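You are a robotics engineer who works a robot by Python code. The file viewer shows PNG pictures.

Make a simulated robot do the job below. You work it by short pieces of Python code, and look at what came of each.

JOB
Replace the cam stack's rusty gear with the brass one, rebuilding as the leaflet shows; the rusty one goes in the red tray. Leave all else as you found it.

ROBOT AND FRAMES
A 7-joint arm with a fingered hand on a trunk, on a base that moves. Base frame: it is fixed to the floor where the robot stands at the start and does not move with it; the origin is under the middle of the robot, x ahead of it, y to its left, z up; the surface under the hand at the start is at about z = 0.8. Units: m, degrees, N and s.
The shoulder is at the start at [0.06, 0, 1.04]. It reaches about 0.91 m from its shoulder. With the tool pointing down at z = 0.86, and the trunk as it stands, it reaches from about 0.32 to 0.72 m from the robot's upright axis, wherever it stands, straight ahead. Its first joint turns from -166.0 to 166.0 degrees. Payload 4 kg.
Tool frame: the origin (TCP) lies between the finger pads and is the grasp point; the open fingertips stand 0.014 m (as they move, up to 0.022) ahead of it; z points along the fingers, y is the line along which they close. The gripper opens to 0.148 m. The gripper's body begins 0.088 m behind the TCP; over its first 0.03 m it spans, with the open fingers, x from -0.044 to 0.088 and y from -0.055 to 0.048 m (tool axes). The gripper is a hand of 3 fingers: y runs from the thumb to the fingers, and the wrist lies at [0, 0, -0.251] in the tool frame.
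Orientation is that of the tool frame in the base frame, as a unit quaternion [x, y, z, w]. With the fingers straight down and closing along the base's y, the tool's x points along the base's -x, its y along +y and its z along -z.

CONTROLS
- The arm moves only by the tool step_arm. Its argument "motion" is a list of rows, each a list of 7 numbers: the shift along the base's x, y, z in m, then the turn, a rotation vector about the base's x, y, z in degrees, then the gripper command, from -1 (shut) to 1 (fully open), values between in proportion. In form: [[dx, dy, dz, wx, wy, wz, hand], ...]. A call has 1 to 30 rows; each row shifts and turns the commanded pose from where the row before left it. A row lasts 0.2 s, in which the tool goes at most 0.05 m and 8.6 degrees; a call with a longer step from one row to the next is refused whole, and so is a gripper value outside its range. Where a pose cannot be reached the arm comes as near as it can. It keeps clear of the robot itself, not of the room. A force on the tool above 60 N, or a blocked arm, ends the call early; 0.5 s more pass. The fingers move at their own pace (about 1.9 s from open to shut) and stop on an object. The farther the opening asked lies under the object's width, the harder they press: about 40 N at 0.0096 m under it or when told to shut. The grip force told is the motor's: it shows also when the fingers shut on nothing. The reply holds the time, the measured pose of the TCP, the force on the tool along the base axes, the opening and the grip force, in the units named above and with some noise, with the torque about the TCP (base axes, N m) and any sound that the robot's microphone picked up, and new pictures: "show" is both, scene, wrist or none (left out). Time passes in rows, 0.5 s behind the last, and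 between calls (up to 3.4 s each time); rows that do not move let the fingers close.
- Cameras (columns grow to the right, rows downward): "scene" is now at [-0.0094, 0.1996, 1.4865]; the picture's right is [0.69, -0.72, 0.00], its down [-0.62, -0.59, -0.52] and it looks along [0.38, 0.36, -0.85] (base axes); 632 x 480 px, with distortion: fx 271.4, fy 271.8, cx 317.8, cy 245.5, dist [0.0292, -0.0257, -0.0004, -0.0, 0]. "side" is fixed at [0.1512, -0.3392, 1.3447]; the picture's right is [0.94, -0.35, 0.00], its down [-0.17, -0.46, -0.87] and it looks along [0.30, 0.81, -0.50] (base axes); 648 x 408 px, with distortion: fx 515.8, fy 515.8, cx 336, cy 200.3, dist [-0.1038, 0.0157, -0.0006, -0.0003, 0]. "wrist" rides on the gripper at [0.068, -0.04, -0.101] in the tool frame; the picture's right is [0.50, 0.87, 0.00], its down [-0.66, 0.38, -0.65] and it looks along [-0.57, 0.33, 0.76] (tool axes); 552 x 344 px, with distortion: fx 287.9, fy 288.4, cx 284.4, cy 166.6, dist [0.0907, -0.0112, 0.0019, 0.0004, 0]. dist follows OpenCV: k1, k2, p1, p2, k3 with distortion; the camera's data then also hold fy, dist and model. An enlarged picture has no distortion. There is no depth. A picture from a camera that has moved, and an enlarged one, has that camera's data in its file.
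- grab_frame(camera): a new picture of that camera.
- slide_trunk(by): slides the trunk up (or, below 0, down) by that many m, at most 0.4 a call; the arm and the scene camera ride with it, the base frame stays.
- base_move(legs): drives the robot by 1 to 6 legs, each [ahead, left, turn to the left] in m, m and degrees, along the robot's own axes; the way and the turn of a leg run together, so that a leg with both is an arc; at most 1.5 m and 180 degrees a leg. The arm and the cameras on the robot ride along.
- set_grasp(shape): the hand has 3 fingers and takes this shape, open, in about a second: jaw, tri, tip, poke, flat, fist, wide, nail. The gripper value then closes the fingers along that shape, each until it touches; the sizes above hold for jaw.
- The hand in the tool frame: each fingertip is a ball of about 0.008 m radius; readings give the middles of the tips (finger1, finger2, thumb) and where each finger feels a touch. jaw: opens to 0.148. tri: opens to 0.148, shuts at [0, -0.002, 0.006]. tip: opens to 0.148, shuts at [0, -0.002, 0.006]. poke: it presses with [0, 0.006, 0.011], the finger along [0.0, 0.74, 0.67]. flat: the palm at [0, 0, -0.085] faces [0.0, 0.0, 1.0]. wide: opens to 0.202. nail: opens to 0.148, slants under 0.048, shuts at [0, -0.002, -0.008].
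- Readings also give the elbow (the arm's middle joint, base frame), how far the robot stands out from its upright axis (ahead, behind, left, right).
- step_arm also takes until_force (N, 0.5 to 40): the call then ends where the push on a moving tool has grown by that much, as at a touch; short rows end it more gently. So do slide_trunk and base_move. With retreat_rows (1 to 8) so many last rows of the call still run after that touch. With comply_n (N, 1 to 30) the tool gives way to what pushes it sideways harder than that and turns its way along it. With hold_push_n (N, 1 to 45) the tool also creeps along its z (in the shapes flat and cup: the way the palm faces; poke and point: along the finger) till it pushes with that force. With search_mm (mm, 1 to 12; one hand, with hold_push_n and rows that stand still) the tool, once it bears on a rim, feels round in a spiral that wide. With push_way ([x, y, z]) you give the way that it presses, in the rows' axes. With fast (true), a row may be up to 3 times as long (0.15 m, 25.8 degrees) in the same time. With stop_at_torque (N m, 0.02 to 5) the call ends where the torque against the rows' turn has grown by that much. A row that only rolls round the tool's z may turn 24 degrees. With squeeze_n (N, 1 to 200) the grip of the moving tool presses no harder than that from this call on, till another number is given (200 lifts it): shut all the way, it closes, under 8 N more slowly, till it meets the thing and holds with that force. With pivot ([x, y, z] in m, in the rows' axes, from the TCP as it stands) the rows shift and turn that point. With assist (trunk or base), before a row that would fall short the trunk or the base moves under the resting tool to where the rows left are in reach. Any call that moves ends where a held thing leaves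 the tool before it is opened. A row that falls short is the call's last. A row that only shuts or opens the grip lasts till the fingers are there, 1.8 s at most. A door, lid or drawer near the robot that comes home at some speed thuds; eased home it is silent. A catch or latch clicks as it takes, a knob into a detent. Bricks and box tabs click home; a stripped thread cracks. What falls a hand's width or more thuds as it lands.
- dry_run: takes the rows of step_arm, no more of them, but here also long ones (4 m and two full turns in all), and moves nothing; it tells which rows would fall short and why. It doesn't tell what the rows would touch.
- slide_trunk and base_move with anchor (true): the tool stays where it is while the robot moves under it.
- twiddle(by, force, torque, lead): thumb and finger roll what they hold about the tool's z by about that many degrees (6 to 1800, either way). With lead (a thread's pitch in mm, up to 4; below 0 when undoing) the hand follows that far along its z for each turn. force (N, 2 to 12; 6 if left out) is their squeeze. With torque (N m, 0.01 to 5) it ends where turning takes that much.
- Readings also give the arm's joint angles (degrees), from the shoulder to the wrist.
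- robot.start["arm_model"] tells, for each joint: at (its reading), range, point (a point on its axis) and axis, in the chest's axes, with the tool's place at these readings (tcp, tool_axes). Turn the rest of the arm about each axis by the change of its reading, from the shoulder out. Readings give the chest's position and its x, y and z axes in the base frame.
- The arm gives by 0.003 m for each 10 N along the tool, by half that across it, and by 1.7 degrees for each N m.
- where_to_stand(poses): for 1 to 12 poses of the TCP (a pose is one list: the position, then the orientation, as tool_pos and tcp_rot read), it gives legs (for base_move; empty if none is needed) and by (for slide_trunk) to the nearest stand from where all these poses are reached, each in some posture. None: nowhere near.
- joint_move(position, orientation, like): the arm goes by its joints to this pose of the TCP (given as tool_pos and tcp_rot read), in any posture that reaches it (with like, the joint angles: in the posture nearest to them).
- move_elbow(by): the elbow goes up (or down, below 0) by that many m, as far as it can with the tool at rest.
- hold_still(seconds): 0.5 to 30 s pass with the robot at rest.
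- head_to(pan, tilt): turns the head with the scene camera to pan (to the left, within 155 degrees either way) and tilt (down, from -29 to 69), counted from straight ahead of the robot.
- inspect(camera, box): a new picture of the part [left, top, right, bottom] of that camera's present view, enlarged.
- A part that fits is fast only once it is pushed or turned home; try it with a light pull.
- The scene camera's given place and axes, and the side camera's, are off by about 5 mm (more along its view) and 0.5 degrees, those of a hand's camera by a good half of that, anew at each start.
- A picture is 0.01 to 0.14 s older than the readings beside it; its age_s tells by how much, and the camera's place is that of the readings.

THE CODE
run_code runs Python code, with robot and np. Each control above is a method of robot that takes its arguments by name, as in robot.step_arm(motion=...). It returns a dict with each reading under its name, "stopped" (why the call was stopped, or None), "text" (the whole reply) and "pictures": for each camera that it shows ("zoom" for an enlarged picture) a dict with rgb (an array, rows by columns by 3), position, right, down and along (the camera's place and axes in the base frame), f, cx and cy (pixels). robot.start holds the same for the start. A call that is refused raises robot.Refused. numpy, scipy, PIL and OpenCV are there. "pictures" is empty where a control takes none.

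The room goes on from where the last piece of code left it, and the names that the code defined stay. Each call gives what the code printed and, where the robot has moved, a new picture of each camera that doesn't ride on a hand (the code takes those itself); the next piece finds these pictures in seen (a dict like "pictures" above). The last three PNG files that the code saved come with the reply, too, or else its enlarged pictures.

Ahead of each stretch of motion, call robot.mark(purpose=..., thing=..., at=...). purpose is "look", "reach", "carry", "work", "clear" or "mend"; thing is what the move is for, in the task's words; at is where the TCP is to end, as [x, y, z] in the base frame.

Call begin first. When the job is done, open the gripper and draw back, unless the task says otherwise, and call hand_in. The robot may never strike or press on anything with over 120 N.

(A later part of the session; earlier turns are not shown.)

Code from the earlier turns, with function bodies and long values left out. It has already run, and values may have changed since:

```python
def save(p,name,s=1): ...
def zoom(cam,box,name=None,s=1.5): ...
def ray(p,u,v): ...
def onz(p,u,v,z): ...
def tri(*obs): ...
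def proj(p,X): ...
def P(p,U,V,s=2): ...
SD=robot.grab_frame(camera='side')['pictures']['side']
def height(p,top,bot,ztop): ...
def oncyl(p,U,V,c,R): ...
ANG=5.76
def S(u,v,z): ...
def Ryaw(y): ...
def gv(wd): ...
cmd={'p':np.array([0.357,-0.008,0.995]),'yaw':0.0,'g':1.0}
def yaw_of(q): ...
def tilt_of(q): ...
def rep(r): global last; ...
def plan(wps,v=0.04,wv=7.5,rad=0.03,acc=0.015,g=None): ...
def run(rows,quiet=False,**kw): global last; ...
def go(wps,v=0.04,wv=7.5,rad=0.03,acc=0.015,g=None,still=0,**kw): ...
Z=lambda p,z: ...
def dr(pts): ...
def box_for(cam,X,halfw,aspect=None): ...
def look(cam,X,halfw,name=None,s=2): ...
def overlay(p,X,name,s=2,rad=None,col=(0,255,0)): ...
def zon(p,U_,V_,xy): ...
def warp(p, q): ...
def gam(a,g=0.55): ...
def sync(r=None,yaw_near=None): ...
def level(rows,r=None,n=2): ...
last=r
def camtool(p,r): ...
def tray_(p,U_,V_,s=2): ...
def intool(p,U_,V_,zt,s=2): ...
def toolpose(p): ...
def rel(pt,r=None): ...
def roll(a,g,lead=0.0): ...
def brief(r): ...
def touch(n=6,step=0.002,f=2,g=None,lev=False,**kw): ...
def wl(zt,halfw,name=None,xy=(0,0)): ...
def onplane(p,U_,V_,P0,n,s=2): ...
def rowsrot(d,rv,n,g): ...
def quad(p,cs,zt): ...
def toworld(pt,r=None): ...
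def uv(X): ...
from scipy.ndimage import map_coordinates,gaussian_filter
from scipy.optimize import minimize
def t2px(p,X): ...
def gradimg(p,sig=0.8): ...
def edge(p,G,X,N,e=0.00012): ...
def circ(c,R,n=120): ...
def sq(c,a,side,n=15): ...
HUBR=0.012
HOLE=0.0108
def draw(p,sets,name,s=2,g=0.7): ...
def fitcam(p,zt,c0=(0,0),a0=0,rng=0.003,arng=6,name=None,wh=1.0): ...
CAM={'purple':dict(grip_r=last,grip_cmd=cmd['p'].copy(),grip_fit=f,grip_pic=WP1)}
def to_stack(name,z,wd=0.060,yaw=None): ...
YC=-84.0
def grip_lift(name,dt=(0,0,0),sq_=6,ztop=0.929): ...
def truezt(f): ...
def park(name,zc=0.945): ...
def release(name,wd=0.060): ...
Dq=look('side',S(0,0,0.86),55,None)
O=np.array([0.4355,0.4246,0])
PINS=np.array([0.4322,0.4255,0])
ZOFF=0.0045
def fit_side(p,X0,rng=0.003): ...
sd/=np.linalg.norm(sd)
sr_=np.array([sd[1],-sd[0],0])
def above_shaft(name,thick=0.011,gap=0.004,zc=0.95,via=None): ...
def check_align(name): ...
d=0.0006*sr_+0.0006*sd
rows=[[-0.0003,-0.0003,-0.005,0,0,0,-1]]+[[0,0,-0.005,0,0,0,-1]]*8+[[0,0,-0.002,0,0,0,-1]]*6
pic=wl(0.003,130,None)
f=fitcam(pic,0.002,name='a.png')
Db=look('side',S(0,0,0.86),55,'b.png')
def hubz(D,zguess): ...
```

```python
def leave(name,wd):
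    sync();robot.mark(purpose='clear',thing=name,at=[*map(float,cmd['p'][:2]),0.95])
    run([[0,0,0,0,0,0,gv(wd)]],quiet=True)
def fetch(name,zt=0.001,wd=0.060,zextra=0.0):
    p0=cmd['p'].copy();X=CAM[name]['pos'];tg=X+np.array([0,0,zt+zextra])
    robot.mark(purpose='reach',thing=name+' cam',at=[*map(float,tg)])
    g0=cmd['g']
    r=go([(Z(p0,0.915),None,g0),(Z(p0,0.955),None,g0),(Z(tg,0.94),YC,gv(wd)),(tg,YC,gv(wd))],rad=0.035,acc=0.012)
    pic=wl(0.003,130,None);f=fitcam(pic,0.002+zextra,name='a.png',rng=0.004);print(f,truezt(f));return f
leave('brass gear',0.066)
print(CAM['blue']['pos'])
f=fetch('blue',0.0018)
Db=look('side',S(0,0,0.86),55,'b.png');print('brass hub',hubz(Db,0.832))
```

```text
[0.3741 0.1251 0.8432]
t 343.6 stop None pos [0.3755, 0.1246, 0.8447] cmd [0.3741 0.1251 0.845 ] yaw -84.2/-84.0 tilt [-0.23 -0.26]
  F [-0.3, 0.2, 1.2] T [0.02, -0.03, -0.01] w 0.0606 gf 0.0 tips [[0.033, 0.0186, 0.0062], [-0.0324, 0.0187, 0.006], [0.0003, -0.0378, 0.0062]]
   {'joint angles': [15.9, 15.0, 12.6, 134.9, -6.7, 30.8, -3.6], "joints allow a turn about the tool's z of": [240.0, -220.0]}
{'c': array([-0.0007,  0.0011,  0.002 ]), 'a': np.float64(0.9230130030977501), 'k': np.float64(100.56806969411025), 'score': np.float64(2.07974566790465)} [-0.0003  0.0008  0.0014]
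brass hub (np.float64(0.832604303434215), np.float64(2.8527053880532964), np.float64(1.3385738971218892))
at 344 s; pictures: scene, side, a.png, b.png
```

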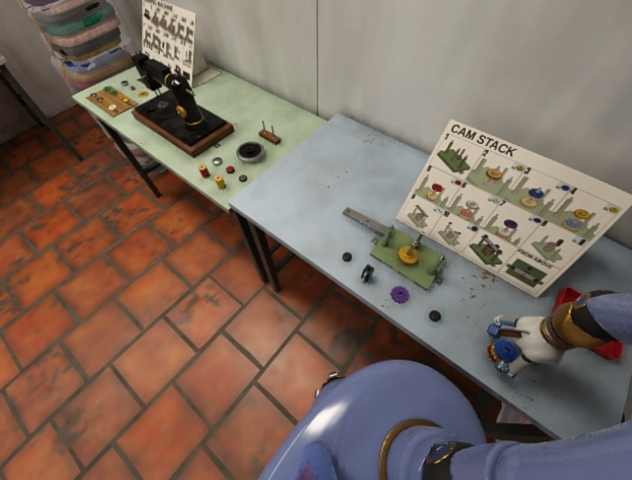

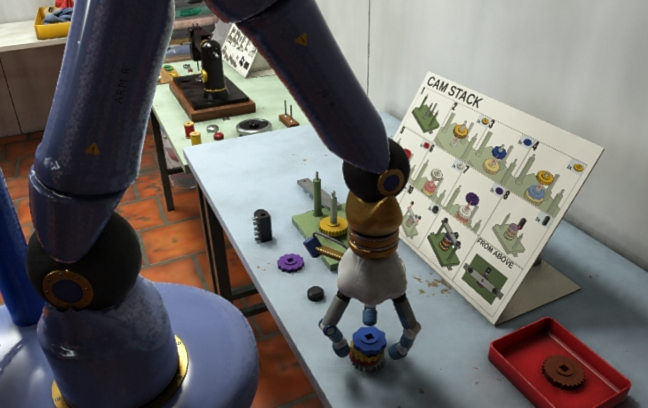

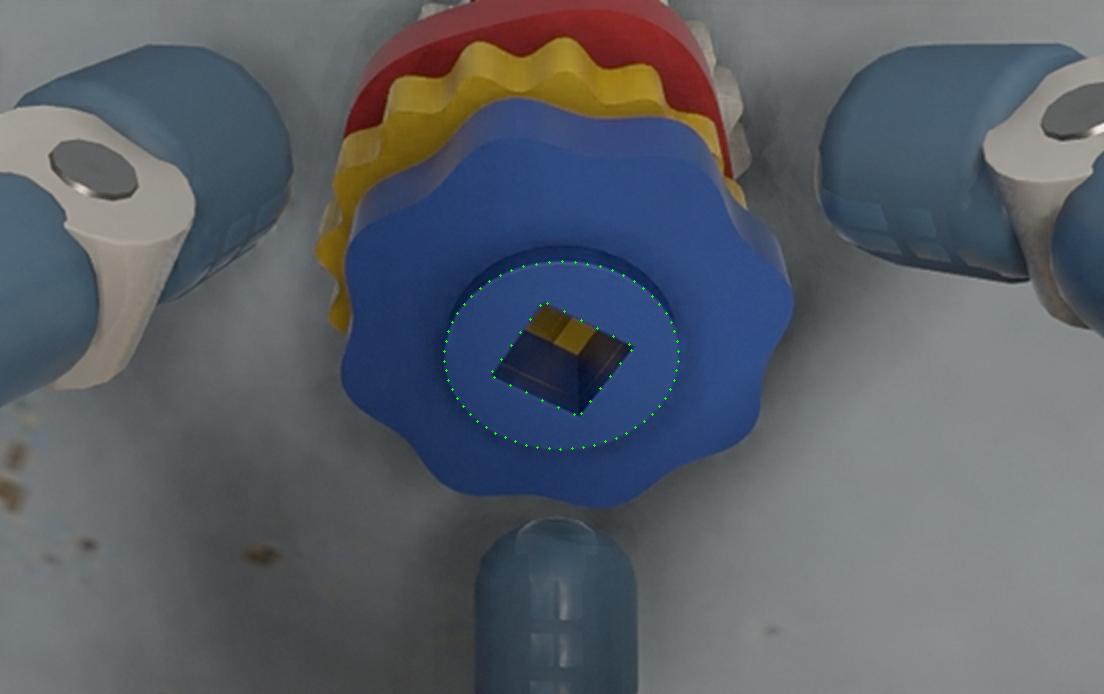

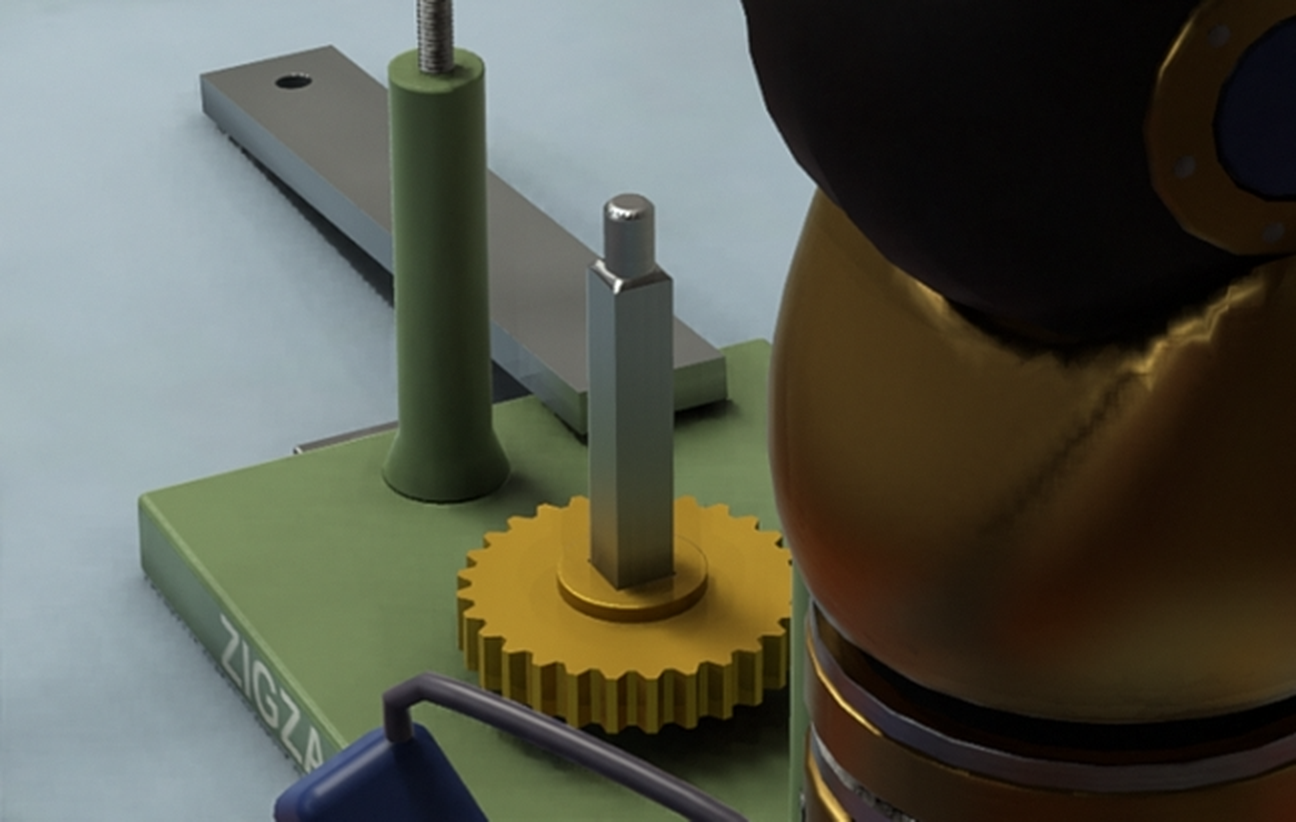

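```python
def take(name,dt=None,sq_=6):
    pre=[]
    if dt is not None: pre=[[*map(float,rel([dt[0],dt[1],0])+np.array([0,0,dt[2]])),0,0,0,cmd['g']]]
    r=run(pre+[[0,0,0,0,0,0,-1]]*2,squeeze_n=sq_)
    pic=wl(0.003,130,None);f=fitcam(pic,0.002,name='c.png');c=truezt(f);print('gripped',f,c)
    CAM[name].update(up_fit=f,up_pic=pic)
    robot.mark(purpose='carry',thing=name+' cam',at=[*map(float,S(0,0,ZSEAT[name]))])
    return c[2]<0.003 and f['score']>1 and abs(f['a'])<3 and r['gripper_force']>3
ZSEAT={'blue':0.849,'yellow':0.859,'red':0.870,'white':0.883,'purple':0.894}
if take('blue'): al=above_shaft('blue')
```

```text
t 345.0 stop None pos [0.3754, 0.1246, 0.8448] cmd [0.3741 0.1251 0.845 ] yaw -84.2/-84.0 tilt [-0.23 -0.26]
  F [-1.0, -0.3, 0.4] T [-0.01, 0.01, 0.0] w 0.0435 gf 6.6 tips [[0.0255, 0.0132, 0.006], [-0.0258, 0.0147, 0.0062], [-0.0004, -0.0277, 0.0053]]
   {'mean force': [0.08, -0.12, 0.37], 'touch': [[0.0183, 0.0123, 0.006], [-0.0213, 0.0114, 0.0056], [-0.0002, -0.0232, 0.0054]], 'joint angles': [15.9, 15.0, 12.6, 134.9, -6.7, 30.8, -3.6], "joints allow a turn about the tool's z of": [240.0, -220.0]}
gripped {'c': array([-0.0025,  0.0013,  0.002 ]), 'a': np.float64(1.9677951794618331), 'k': np.float64(100.75801936193889), 'score': np.float64(2.1049915987761514)} [-0.002   0.001   0.0012]
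t 348.4 stop None pos [0.4348, 0.4265, 0.9196] cmd [0.4343 0.4265 0.9196] yaw -83.7/-84.0 tilt [-0.32 -0.02]
  F [-0.6, -0.1, -0.9] T [-0.01, 0.0, -0.02] w 0.0434 gf 6.0 tips [[0.0255, 0.0132, 0.006], [-0.0258, 0.0147, 0.0062], [-0.0004, -0.0277, 0.0053]]
   {'touch': [[0.0195, 0.0113, 0.0066], [-0.0226, 0.0116, 0.0051], [0.0005, -0.0217, 0.0053]], 'joint angles': [-14.9, 28.4, 28.2, 99.2, -15.2, 56.5, 42.6], "joints allow a turn about the tool's z of": [190.0, -250.0]}
fit {'c': array([-0.0025,  0.0016,  0.002 ]), 'a': np.float64(2.625866699191155), 'k': np.float64(100.57485276116202), 'score': np.float64(1.81332444692293)} [-0.0021  0.0014  0.0014]
hole - shaft by readings [ 0.0009 -0.0001]  by side camera: lateral -0.0013 depth 0.0005 ang -2.0 score 1.86  readings: lateral 0.0009 depth 0.0002
at 348 s; pictures: scene, side, c.png, a.png, b.png
```

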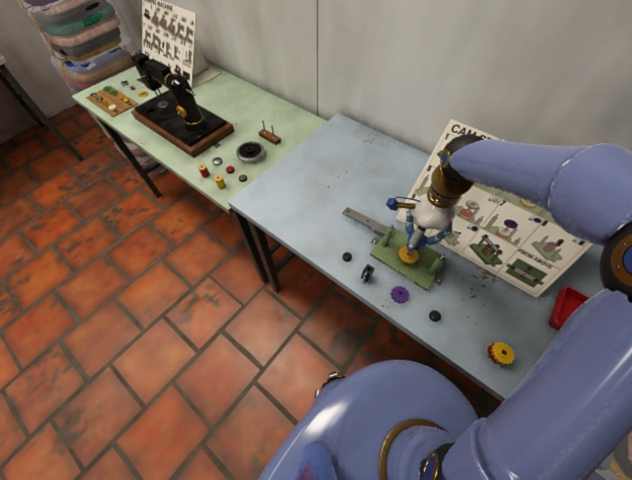

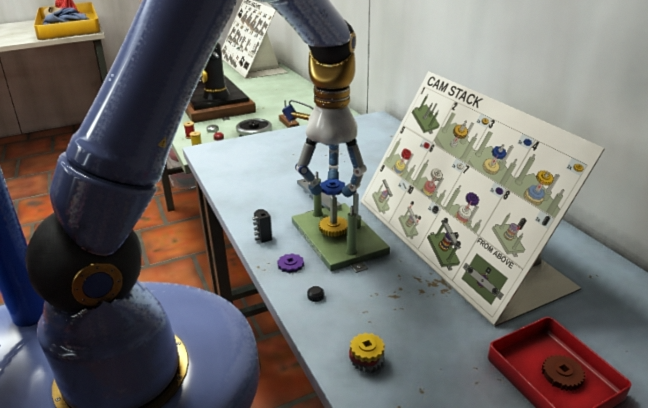

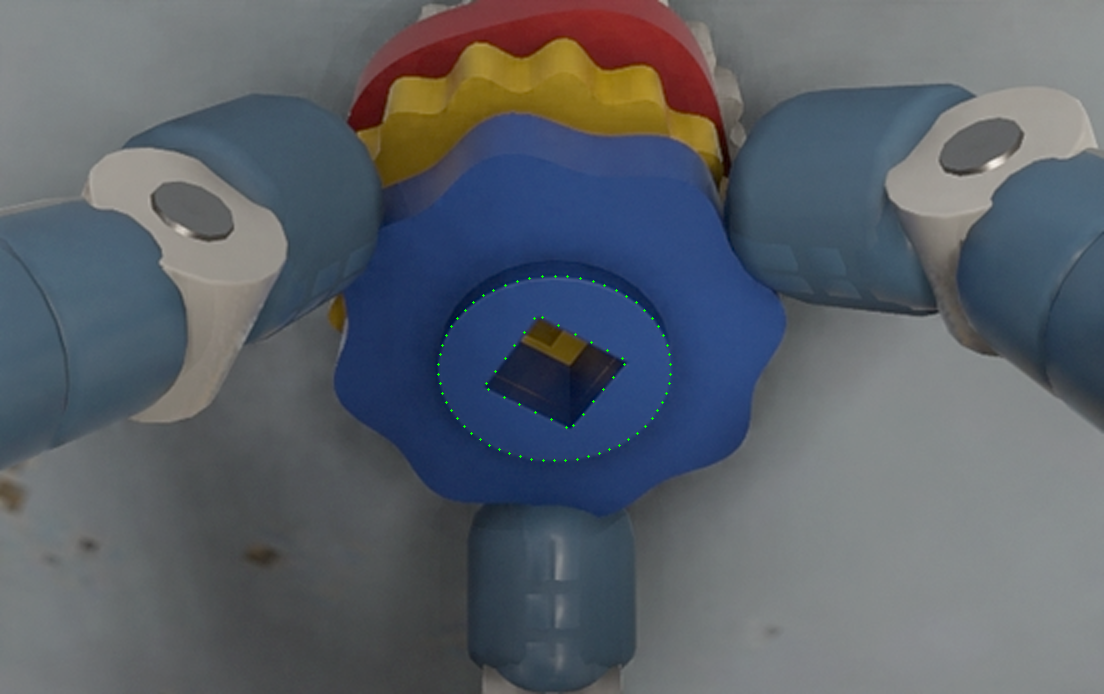

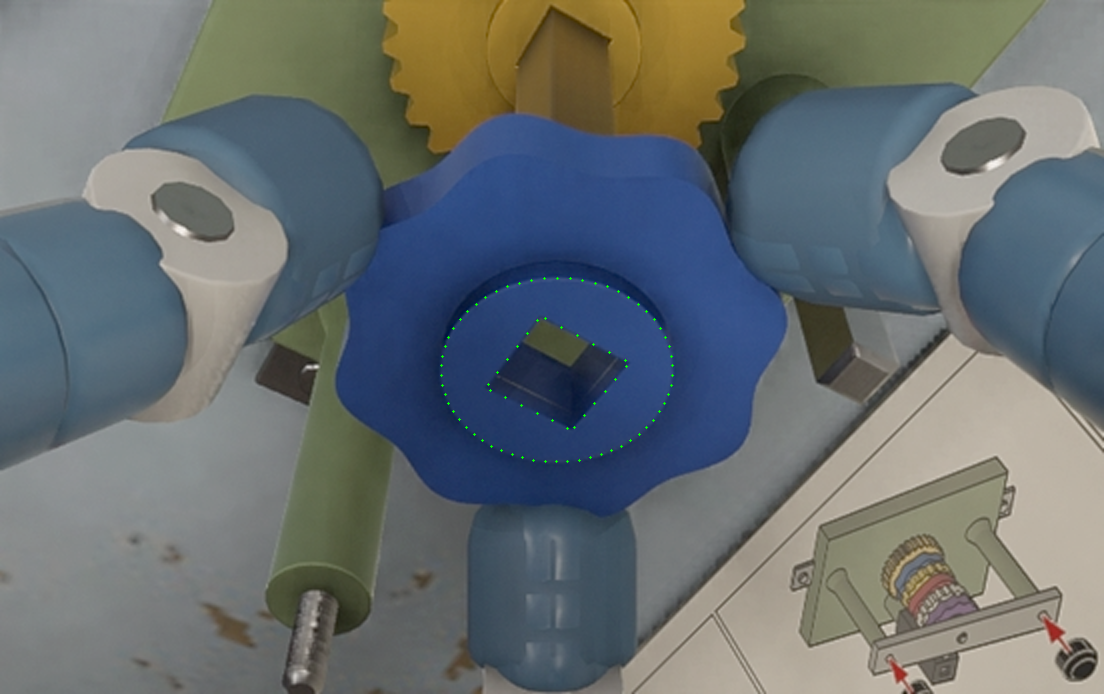

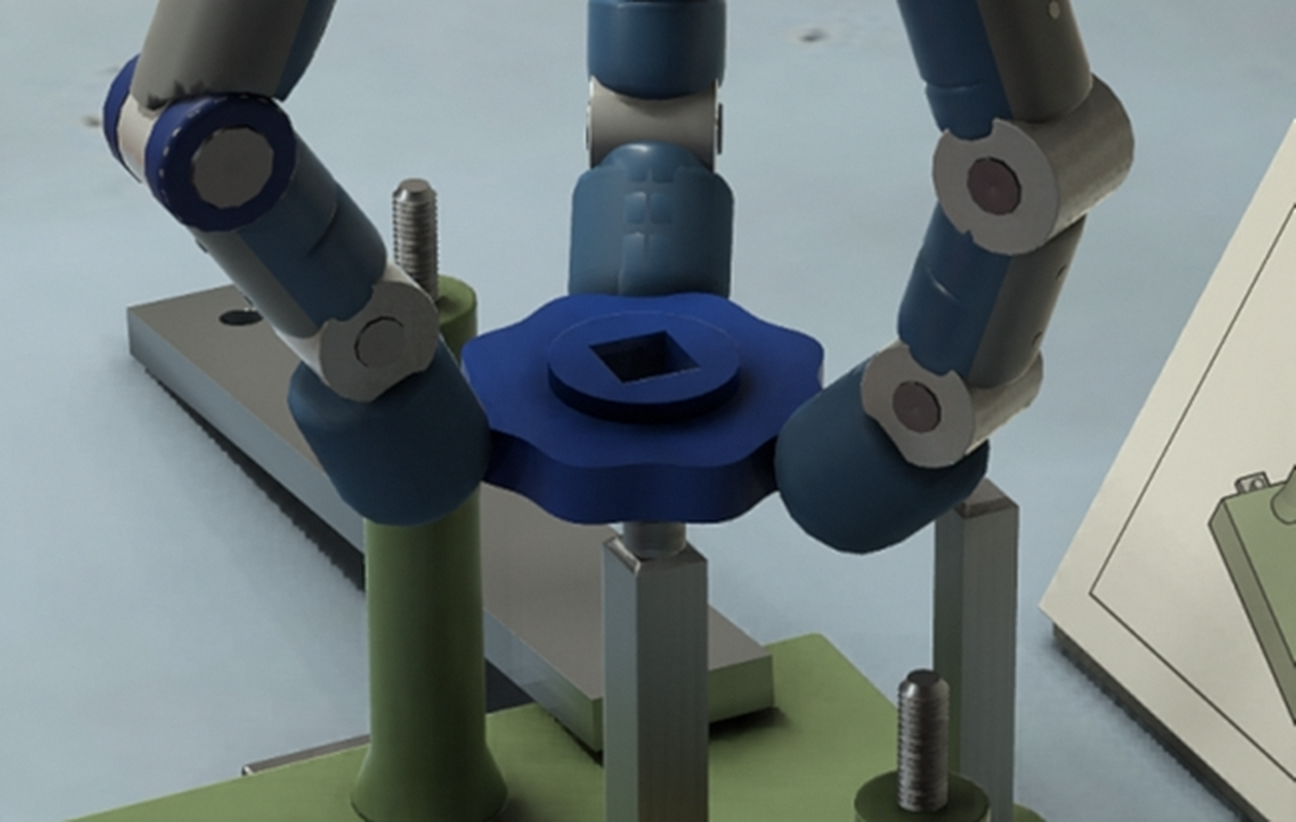

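```python
def shaft_in_tool(zhub,name=None):
    zt=last['tool_pos'][2]-zhub
    p=wl(zt*0.7,130,None);G=gradimg(p)
    def model(q):
        c=[q[0]/1e3,q[1]/1e3,zt];X,N=circ(c,HUBR,160);m=N@np.array([0.866,-0.5,0])>-0.1
        X2,N2=sq(c,0,0.0105);m2=N2@np.array([0.866,-0.5,0])>0
        return X[m],N[m],X2[m2],N2[m2]
    def sc(q,e=0.00015):
        X,N,X2,N2=model(q);return -(np.mean(np.minimum(edge(p,G,X,N,e),1.0))+np.mean(np.minimum(edge(p,G,X2,N2,e),1.0)))
    gs=np.arange(-5,5.1,0.3);b=min((sc([x,y],0.00025),x,y) for x in gs for y in gs)
    o=minimize(sc,b[1:],method='Nelder-Mead',options=dict(initial_simplex=np.array(b[1:])+np.array([[0,0],[.2,0],[0,.2]])))
    if name: m=model(o.x);draw(p,[m[0][::2],m[2][::2]],name)
    return np.array([o.x[0]/1e3,o.x[1]/1e3,zt]),-o.fun
def offset(al,zhub):
    s,sc_=shaft_in_tool(zhub,'c.png');d=rel(al['c']-s)*[1,1,0]
    print('wrist: hole - shaft lateral %.4f depth %.4f (score %.2f)'%(d@sr_,d@sd,sc_))
    wr=rel([0.5,0.866,0]);A=np.array([sr_[:2],wr[:2]]);e=np.linalg.solve(A,[al['lat'],d@wr]);e=np.r_[e,0]
    print('two laterals: lateral %.4f depth %.4f'%(e@sr_,e@sd));return (e+d)/2
e=offset(al,0.8362);print(e)
```

```text
wrist: hole - shaft lateral -0.0008 depth -0.0005 (score 1.82)
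two laterals: lateral -0.0013 depth -0.0002
[-0.0011  0.      0.    ]
at 348 s; pictures: c.png
```

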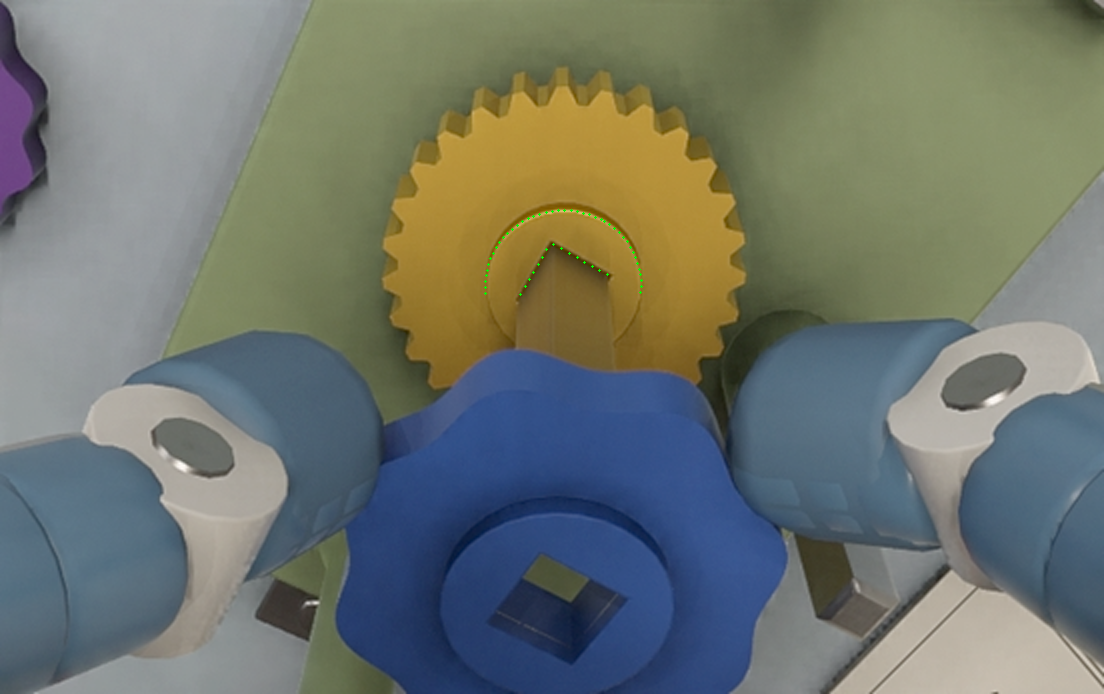

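```python
HUBS={'blue':0.8436,'yellow':0.8546,'red':0.8656,'white':0.8766,'purple':0.8876}
def slide_on(name,al,e,F=5):
    zseat=HUBS[name]+0.0036+al['c'][2];z0=last['tool_pos'][2];a=al['f']['a']-0.3
    rows=[[*map(float,-e+[0,0,-0.002]),0,0,float(a),-1]]
    L=z0-0.002-(zseat+0.003);n=int(np.ceil(L/0.0045));rows+=[[0,0,-L/n,0,0,0,-1]]*n+[[0,0,-0.002,0,0,0,-1]]*5
    r=run(rows,until_force=F)
    pic=wl(0.003,130,None);f=fitcam(pic,0.002,name='a.png');print(f,truezt(f));D=look('side',S(0,0,0.875),50,'b.png')
    hz=hubz(D,HUBS[name]);print('expected TCP z %.4f; hub z by side'%zseat,hz,'should be',HUBS[name])
    return abs(hz[0]-HUBS[name])<0.0012
print(slide_on('blue',al,e))
```

```text
t 353.0 stop stopped in row 21: the force on the tool changed by as much as was asked; the commanded pose now lies on the row's line, as far along as the tool got pos [0.4339, 0.4273, 0.8468] cmd [0.4354 0.4264 0.8416] yaw -81.5/-81.7 tilt [-0.32 -0.02]
  F [1.7, 1.6, 1.7] T [0.04, -0.04, -0.03] w 0.0424 gf 5.8 tips [[0.0255, 0.0132, 0.006], [-0.0258, 0.0147, 0.005], [0.0003, -0.0296, 0.0048]]
   {'touch': [[0.0186, 0.0114, 0.0061], [-0.0221, 0.0125, 0.0039], [0.0, -0.0229, 0.006]], 'joint angles': [-17.2, 35.1, 25.2, 102.4, -19.2, 46.9, 43.3], "joints allow a turn about the tool's z of": [190.0, -250.0], 'stopped in row 21': "the force on the tool changed by as much as was asked; the commanded pose now lies on the row's line, as far along as the tool got"}
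{'c': array([-0.0028,  0.0013,  0.002 ]), 'a': np.float64(3.2284838386156136), 'k': np.float64(101.4110695313458), 'score': np.float64(1.2601153781333776)} [-0.0018  0.0008  0.0006]
expected TCP z 0.8486; hub z by side (np.float64(0.8434243045548946), np.float64(0.8218611915260094), np.float64(1.058754105182444)) should be 0.8436
True
at 353 s; pictures: scene, side, a.png, b.png
```

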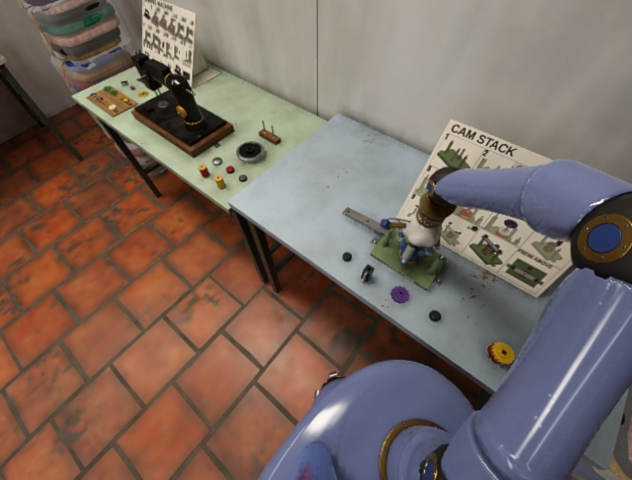

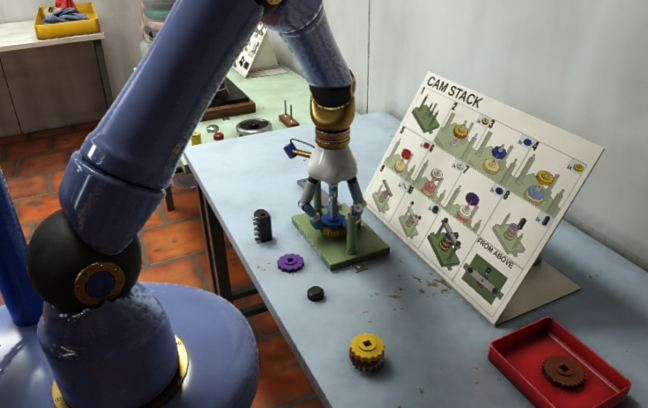

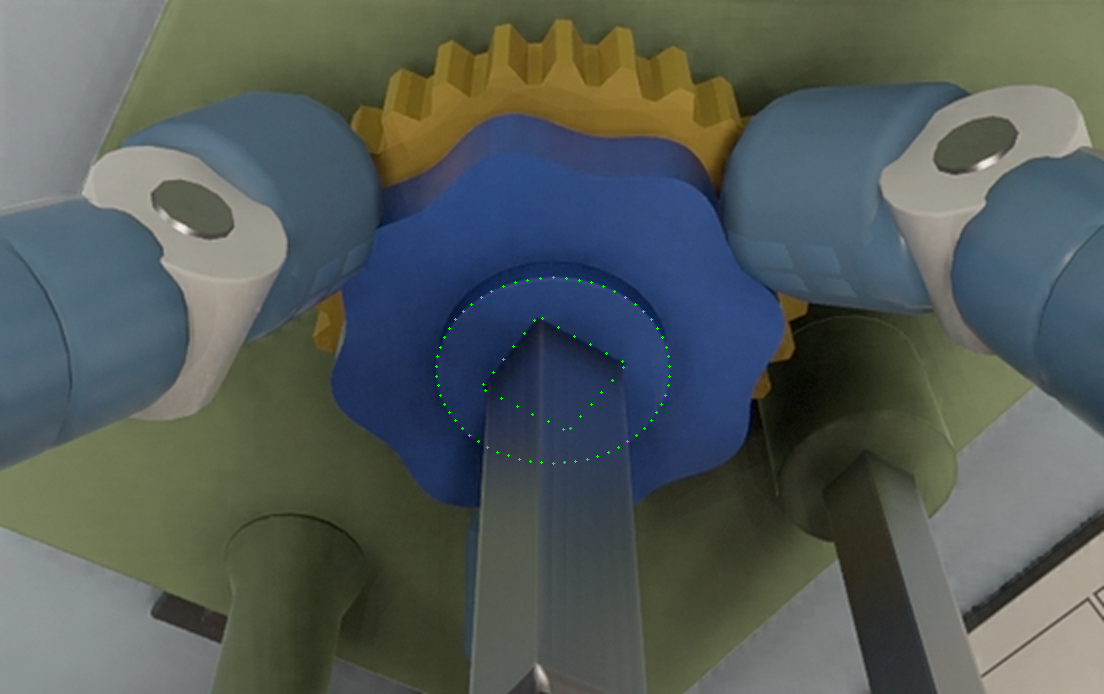

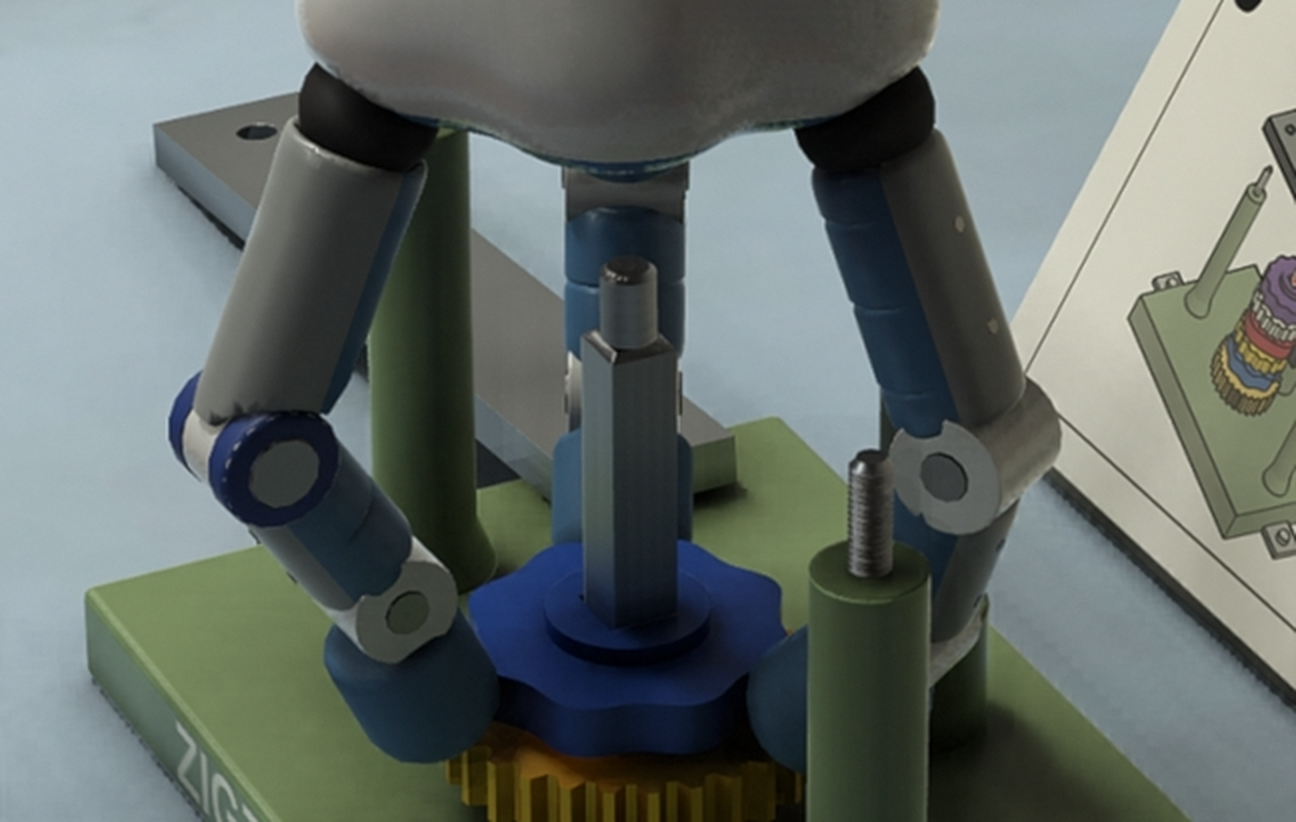

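```python
leave('blue cam',0.062)
print(CAM['yellow']['pos'])
f=fetch('yellow',0.0008)
```

```text
[0.3728 0.1247 0.8323]
t 357.9 stop None pos [0.3734, 0.1245, 0.8331] cmd [0.3728 0.1247 0.8331] yaw -84.0/-84.0 tilt [-0.32 -0.18]
  F [-0.8, -1.3, 0.1] T [-0.04, -0.01, 0.02] w 0.0613 gf 0.1 tips [[0.0329, 0.0188, 0.0056], [-0.0335, 0.0186, 0.0063], [-0.0007, -0.0391, 0.0068]]
   {'joint angles': [15.4, 16.7, 12.0, 135.3, -7.4, 28.9, -3.4], "joints allow a turn about the tool's z of": [240.0, -220.0]}
{'c': array([-0.0015, -0.0005,  0.002 ]), 'a': np.float64(1.0037593418575526), 'k': np.float64(101.48847928234164), 'score': np.float64(2.2694827939731557)} [-0.0005 -0.0011  0.0005]
at 358 s; pictures: scene, side, a.png
```

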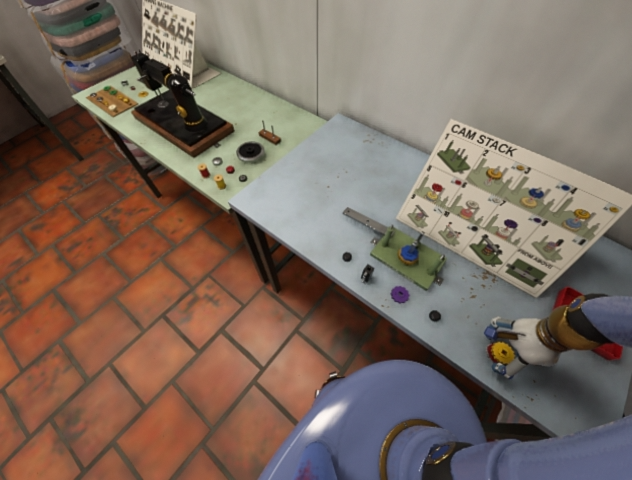

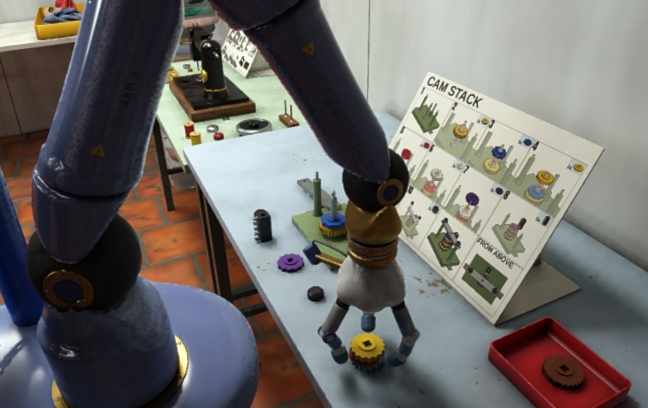

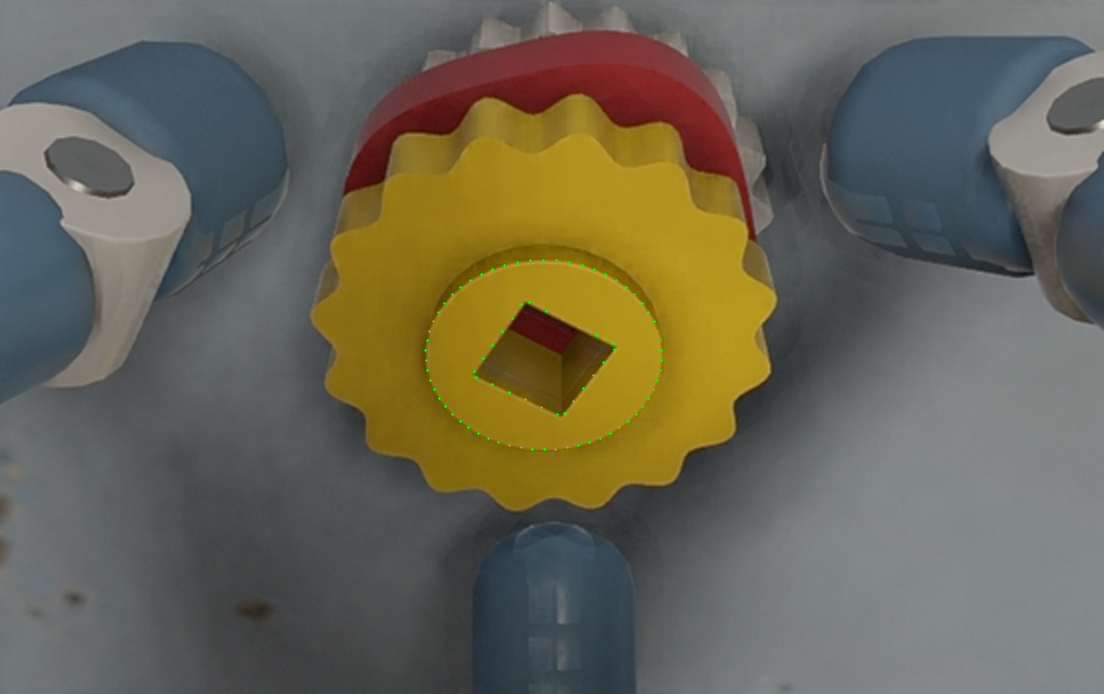

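```python
def above_shaft(name,thick=0.011,gap=0.004,zc=0.95):
    sync();p0=cmd['p'].copy();f=CAM[name]['up_fit'];c=truezt(f)
    yaw=YC+f['a']-0.3
    tg=Z(O-Ryaw(yaw).apply([c[0],c[1],0]),0.9034+gap+thick+c[2])
    wp=[(Z(p0,zc-0.03),None),(Z(p0*0.7+0.3*tg,zc),None),(Z(tg,zc),yaw),(tg,yaw)]
    r=go(wp,g=-1,rad=0.04,acc=0.01,v=0.036)
    assert not r['stopped']
    return check_align(name)
def slide_on(name,al,e,F=5):
    zseat=HUBS[name]+0.0036+al['c'][2];z0=last['tool_pos'][2];a=al['f']['a']-0.3-(yaw_of(last['tcp_rot'])-YC)
    if abs(a)<0.8:a=0
    rows=[[*map(float,-e+[0,0,-0.002]),0,0,float(a),-1]]
    L=z0-0.002-(zseat+0.003);n=int(np.ceil(L/0.0045));rows+=[[0,0,-L/n,0,0,0,-1]]*n+[[0,0,-0.002,0,0,0,-1]]*5
    r=run(rows,until_force=F)
    pic=wl(0.003,130,None);f=fitcam(pic,0.002,name='a.png');print(f,truezt(f));D=look('side',S(0,0,0.875),50,'b.png')
    hz=hubz(D,HUBS[name]);print('expected TCP z %.4f; hub z by side'%zseat,hz,'should be',HUBS[name])
    return abs(hz[0]-HUBS[name])<0.0012
def mount(name,below):
    al=above_shaft(name);e=offset(al,below+0.0036);print('e',e)
    if np.linalg.norm(e)<0.0035 and al['f']['score']>1 and al['c'][2]<0.004: return slide_on(name,al,e)
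if take('yellow'): print(mount('yellow',HUBS['blue']))
```

```text
t 359.2 stop None pos [0.3735, 0.1245, 0.8331] cmd [0.3728 0.1247 0.8331] yaw -84.0/-84.0 tilt [-0.32 -0.18]
  F [0.4, 0.0, -0.1] T [0.01, 0.02, -0.01] w 0.044 gf 6.5 tips [[0.0239, 0.0135, 0.0059], [-0.0261, 0.0147, 0.006], [0.0005, -0.0291, 0.0044]]
   {'mean force': [-0.06, -0.1, -0.04], 'touch': [[0.0198, 0.0122, 0.0063], [-0.0214, 0.0122, 0.0051], [0.0005, -0.023, 0.0052]], 'joint angles': [15.4, 16.7, 12.0, 135.3, -7.4, 28.9, -3.4], "joints allow a turn about the tool's z of": [240.0, -220.0]}
gripped {'c': array([-0.0033,  0.0013,  0.002 ]), 'a': np.float64(4.106929755264593), 'k': np.float64(101.66399482989513), 'score': np.float64(2.270228482526163)} [-0.0022  0.0007  0.0003]
at 359 s; pictures: scene, side, c.png
```

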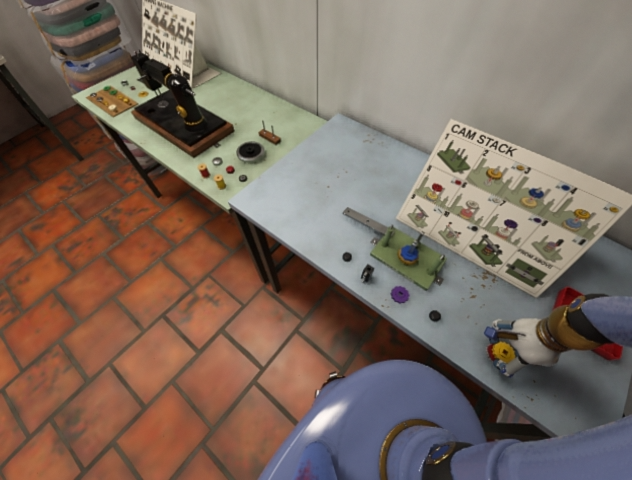

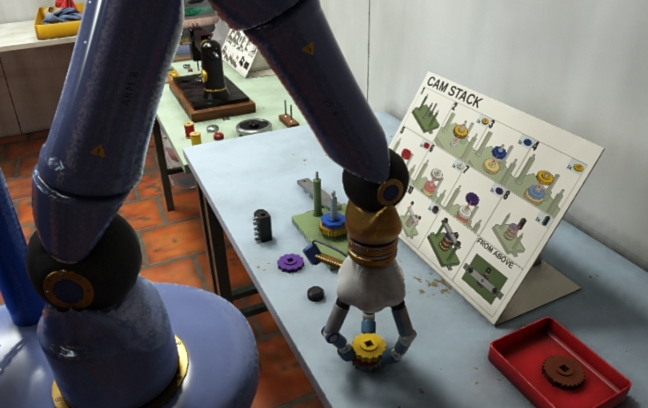

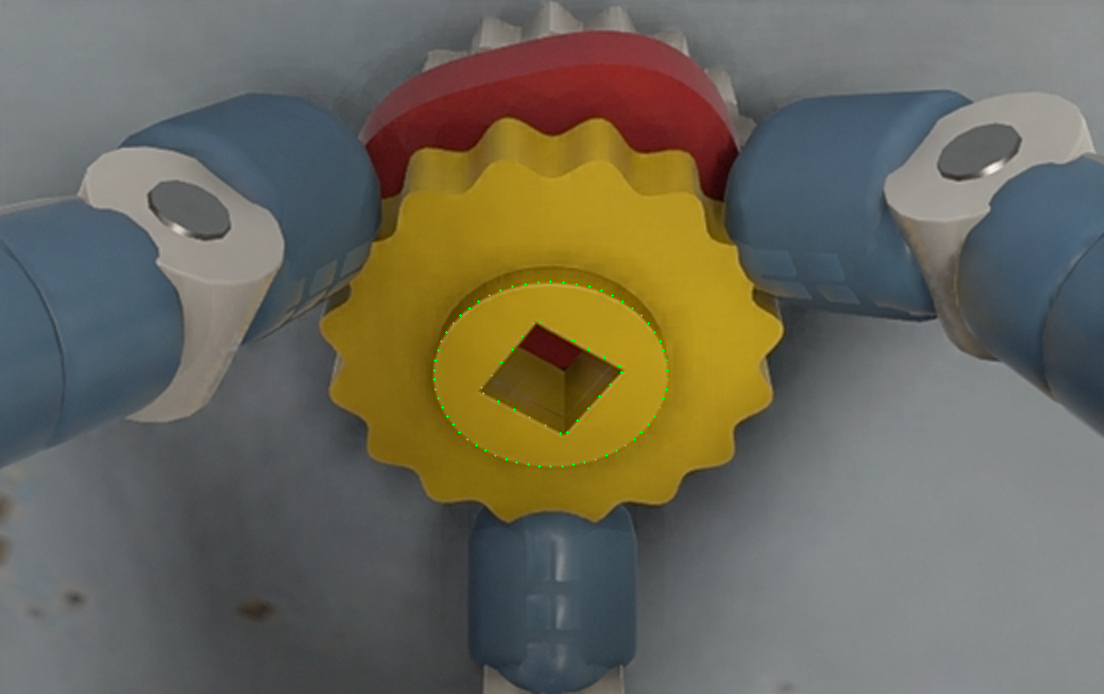

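```python
print(mount('yellow',HUBS['blue']))
```

```text
t 362.8 stop None pos [0.4351, 0.425, 0.9201] cmd [0.4344 0.4267 0.9187] yaw -80.5/-80.2 tilt [ 0.01 -0.16]
  F [0.0, 0.0, -0.7] T [0.02, -0.01, -0.01] w 0.044 gf 6.3 tips [[0.0239, 0.0135, 0.0059], [-0.0265, 0.0148, 0.0049], [0.0005, -0.0291, 0.0044]]
   {'touch': [[0.0193, 0.0117, 0.0061], [-0.021, 0.0125, 0.0043], [0.0008, -0.0231, 0.0047]], 'joint angles': [-15.0, 28.5, 28.2, 98.9, -15.7, 56.7, 39.4], "joints allow a turn about the tool's z of": [190.0, -250.0]}
fit {'c': array([-0.0033,  0.0014,  0.002 ]), 'a': np.float64(3.5078552901734703), 'k': np.float64(102.00941653740297), 'score': np.float64(2.2435358843833733)} [-0.002   0.0006 -0.    ]
hole - shaft by readings [ 0.0005 -0.0015]  by side camera: lateral -0.0003 depth -0.0002 ang 3.0 score 1.93  readings: lateral 0.0010 depth -0.0012
wrist: hole - shaft lateral 0.0000 depth -0.0003 (score 1.74)
two laterals: lateral -0.0003 depth -0.0001
e [-0.0002 -0.0001  0.    ]
t 366.9 stop stopped in row 18: the force on the tool changed by as much as was asked; the commanded pose now lies on the row's line, as far along as the tool got pos [0.4343, 0.4257, 0.8576] cmd [0.4346 0.4268 0.8498] yaw -80.5/-80.2 tilt [ 0.01 -0.16]
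  F [1.2, -0.5, 1.5] T [-0.04, -0.02, -0.02] w 0.0435 gf 6.2 tips [[0.0239, 0.0135, 0.0059], [-0.0265, 0.0148, 0.0049], [0.0003, -0.0287, 0.0061]]
   {'touch': [[0.0187, 0.0104, 0.006], [-0.0207, 0.0118, 0.0042], [-0.0007, -0.0235, 0.006]], 'joint angles': [-17.2, 34.0, 25.4, 102.1, -18.8, 48.2, 41.9], "joints allow a turn about the tool's z of": [190.0, -250.0], 'stopped in row 18': "the force on the tool changed by as much as was asked; the commanded pose now lies on the row's line, as far along as the tool got"}
{'c': array([-0.0035,  0.0017,  0.002 ]), 'a': np.float64(3.2060653477926024), 'k': np.float64(102.28359376176672), 'score': np.float64(1.469716010983988)} [-0.002   0.0008 -0.0003]
expected TCP z 0.8582; hub z by side (np.float64(0.85430441654226), np.float64(1.1774048109452027), np.float64(1.3198504420710102)) should be 0.8546
True
at 367 s; pictures: scene, side, c.png, a.png, b.png
```

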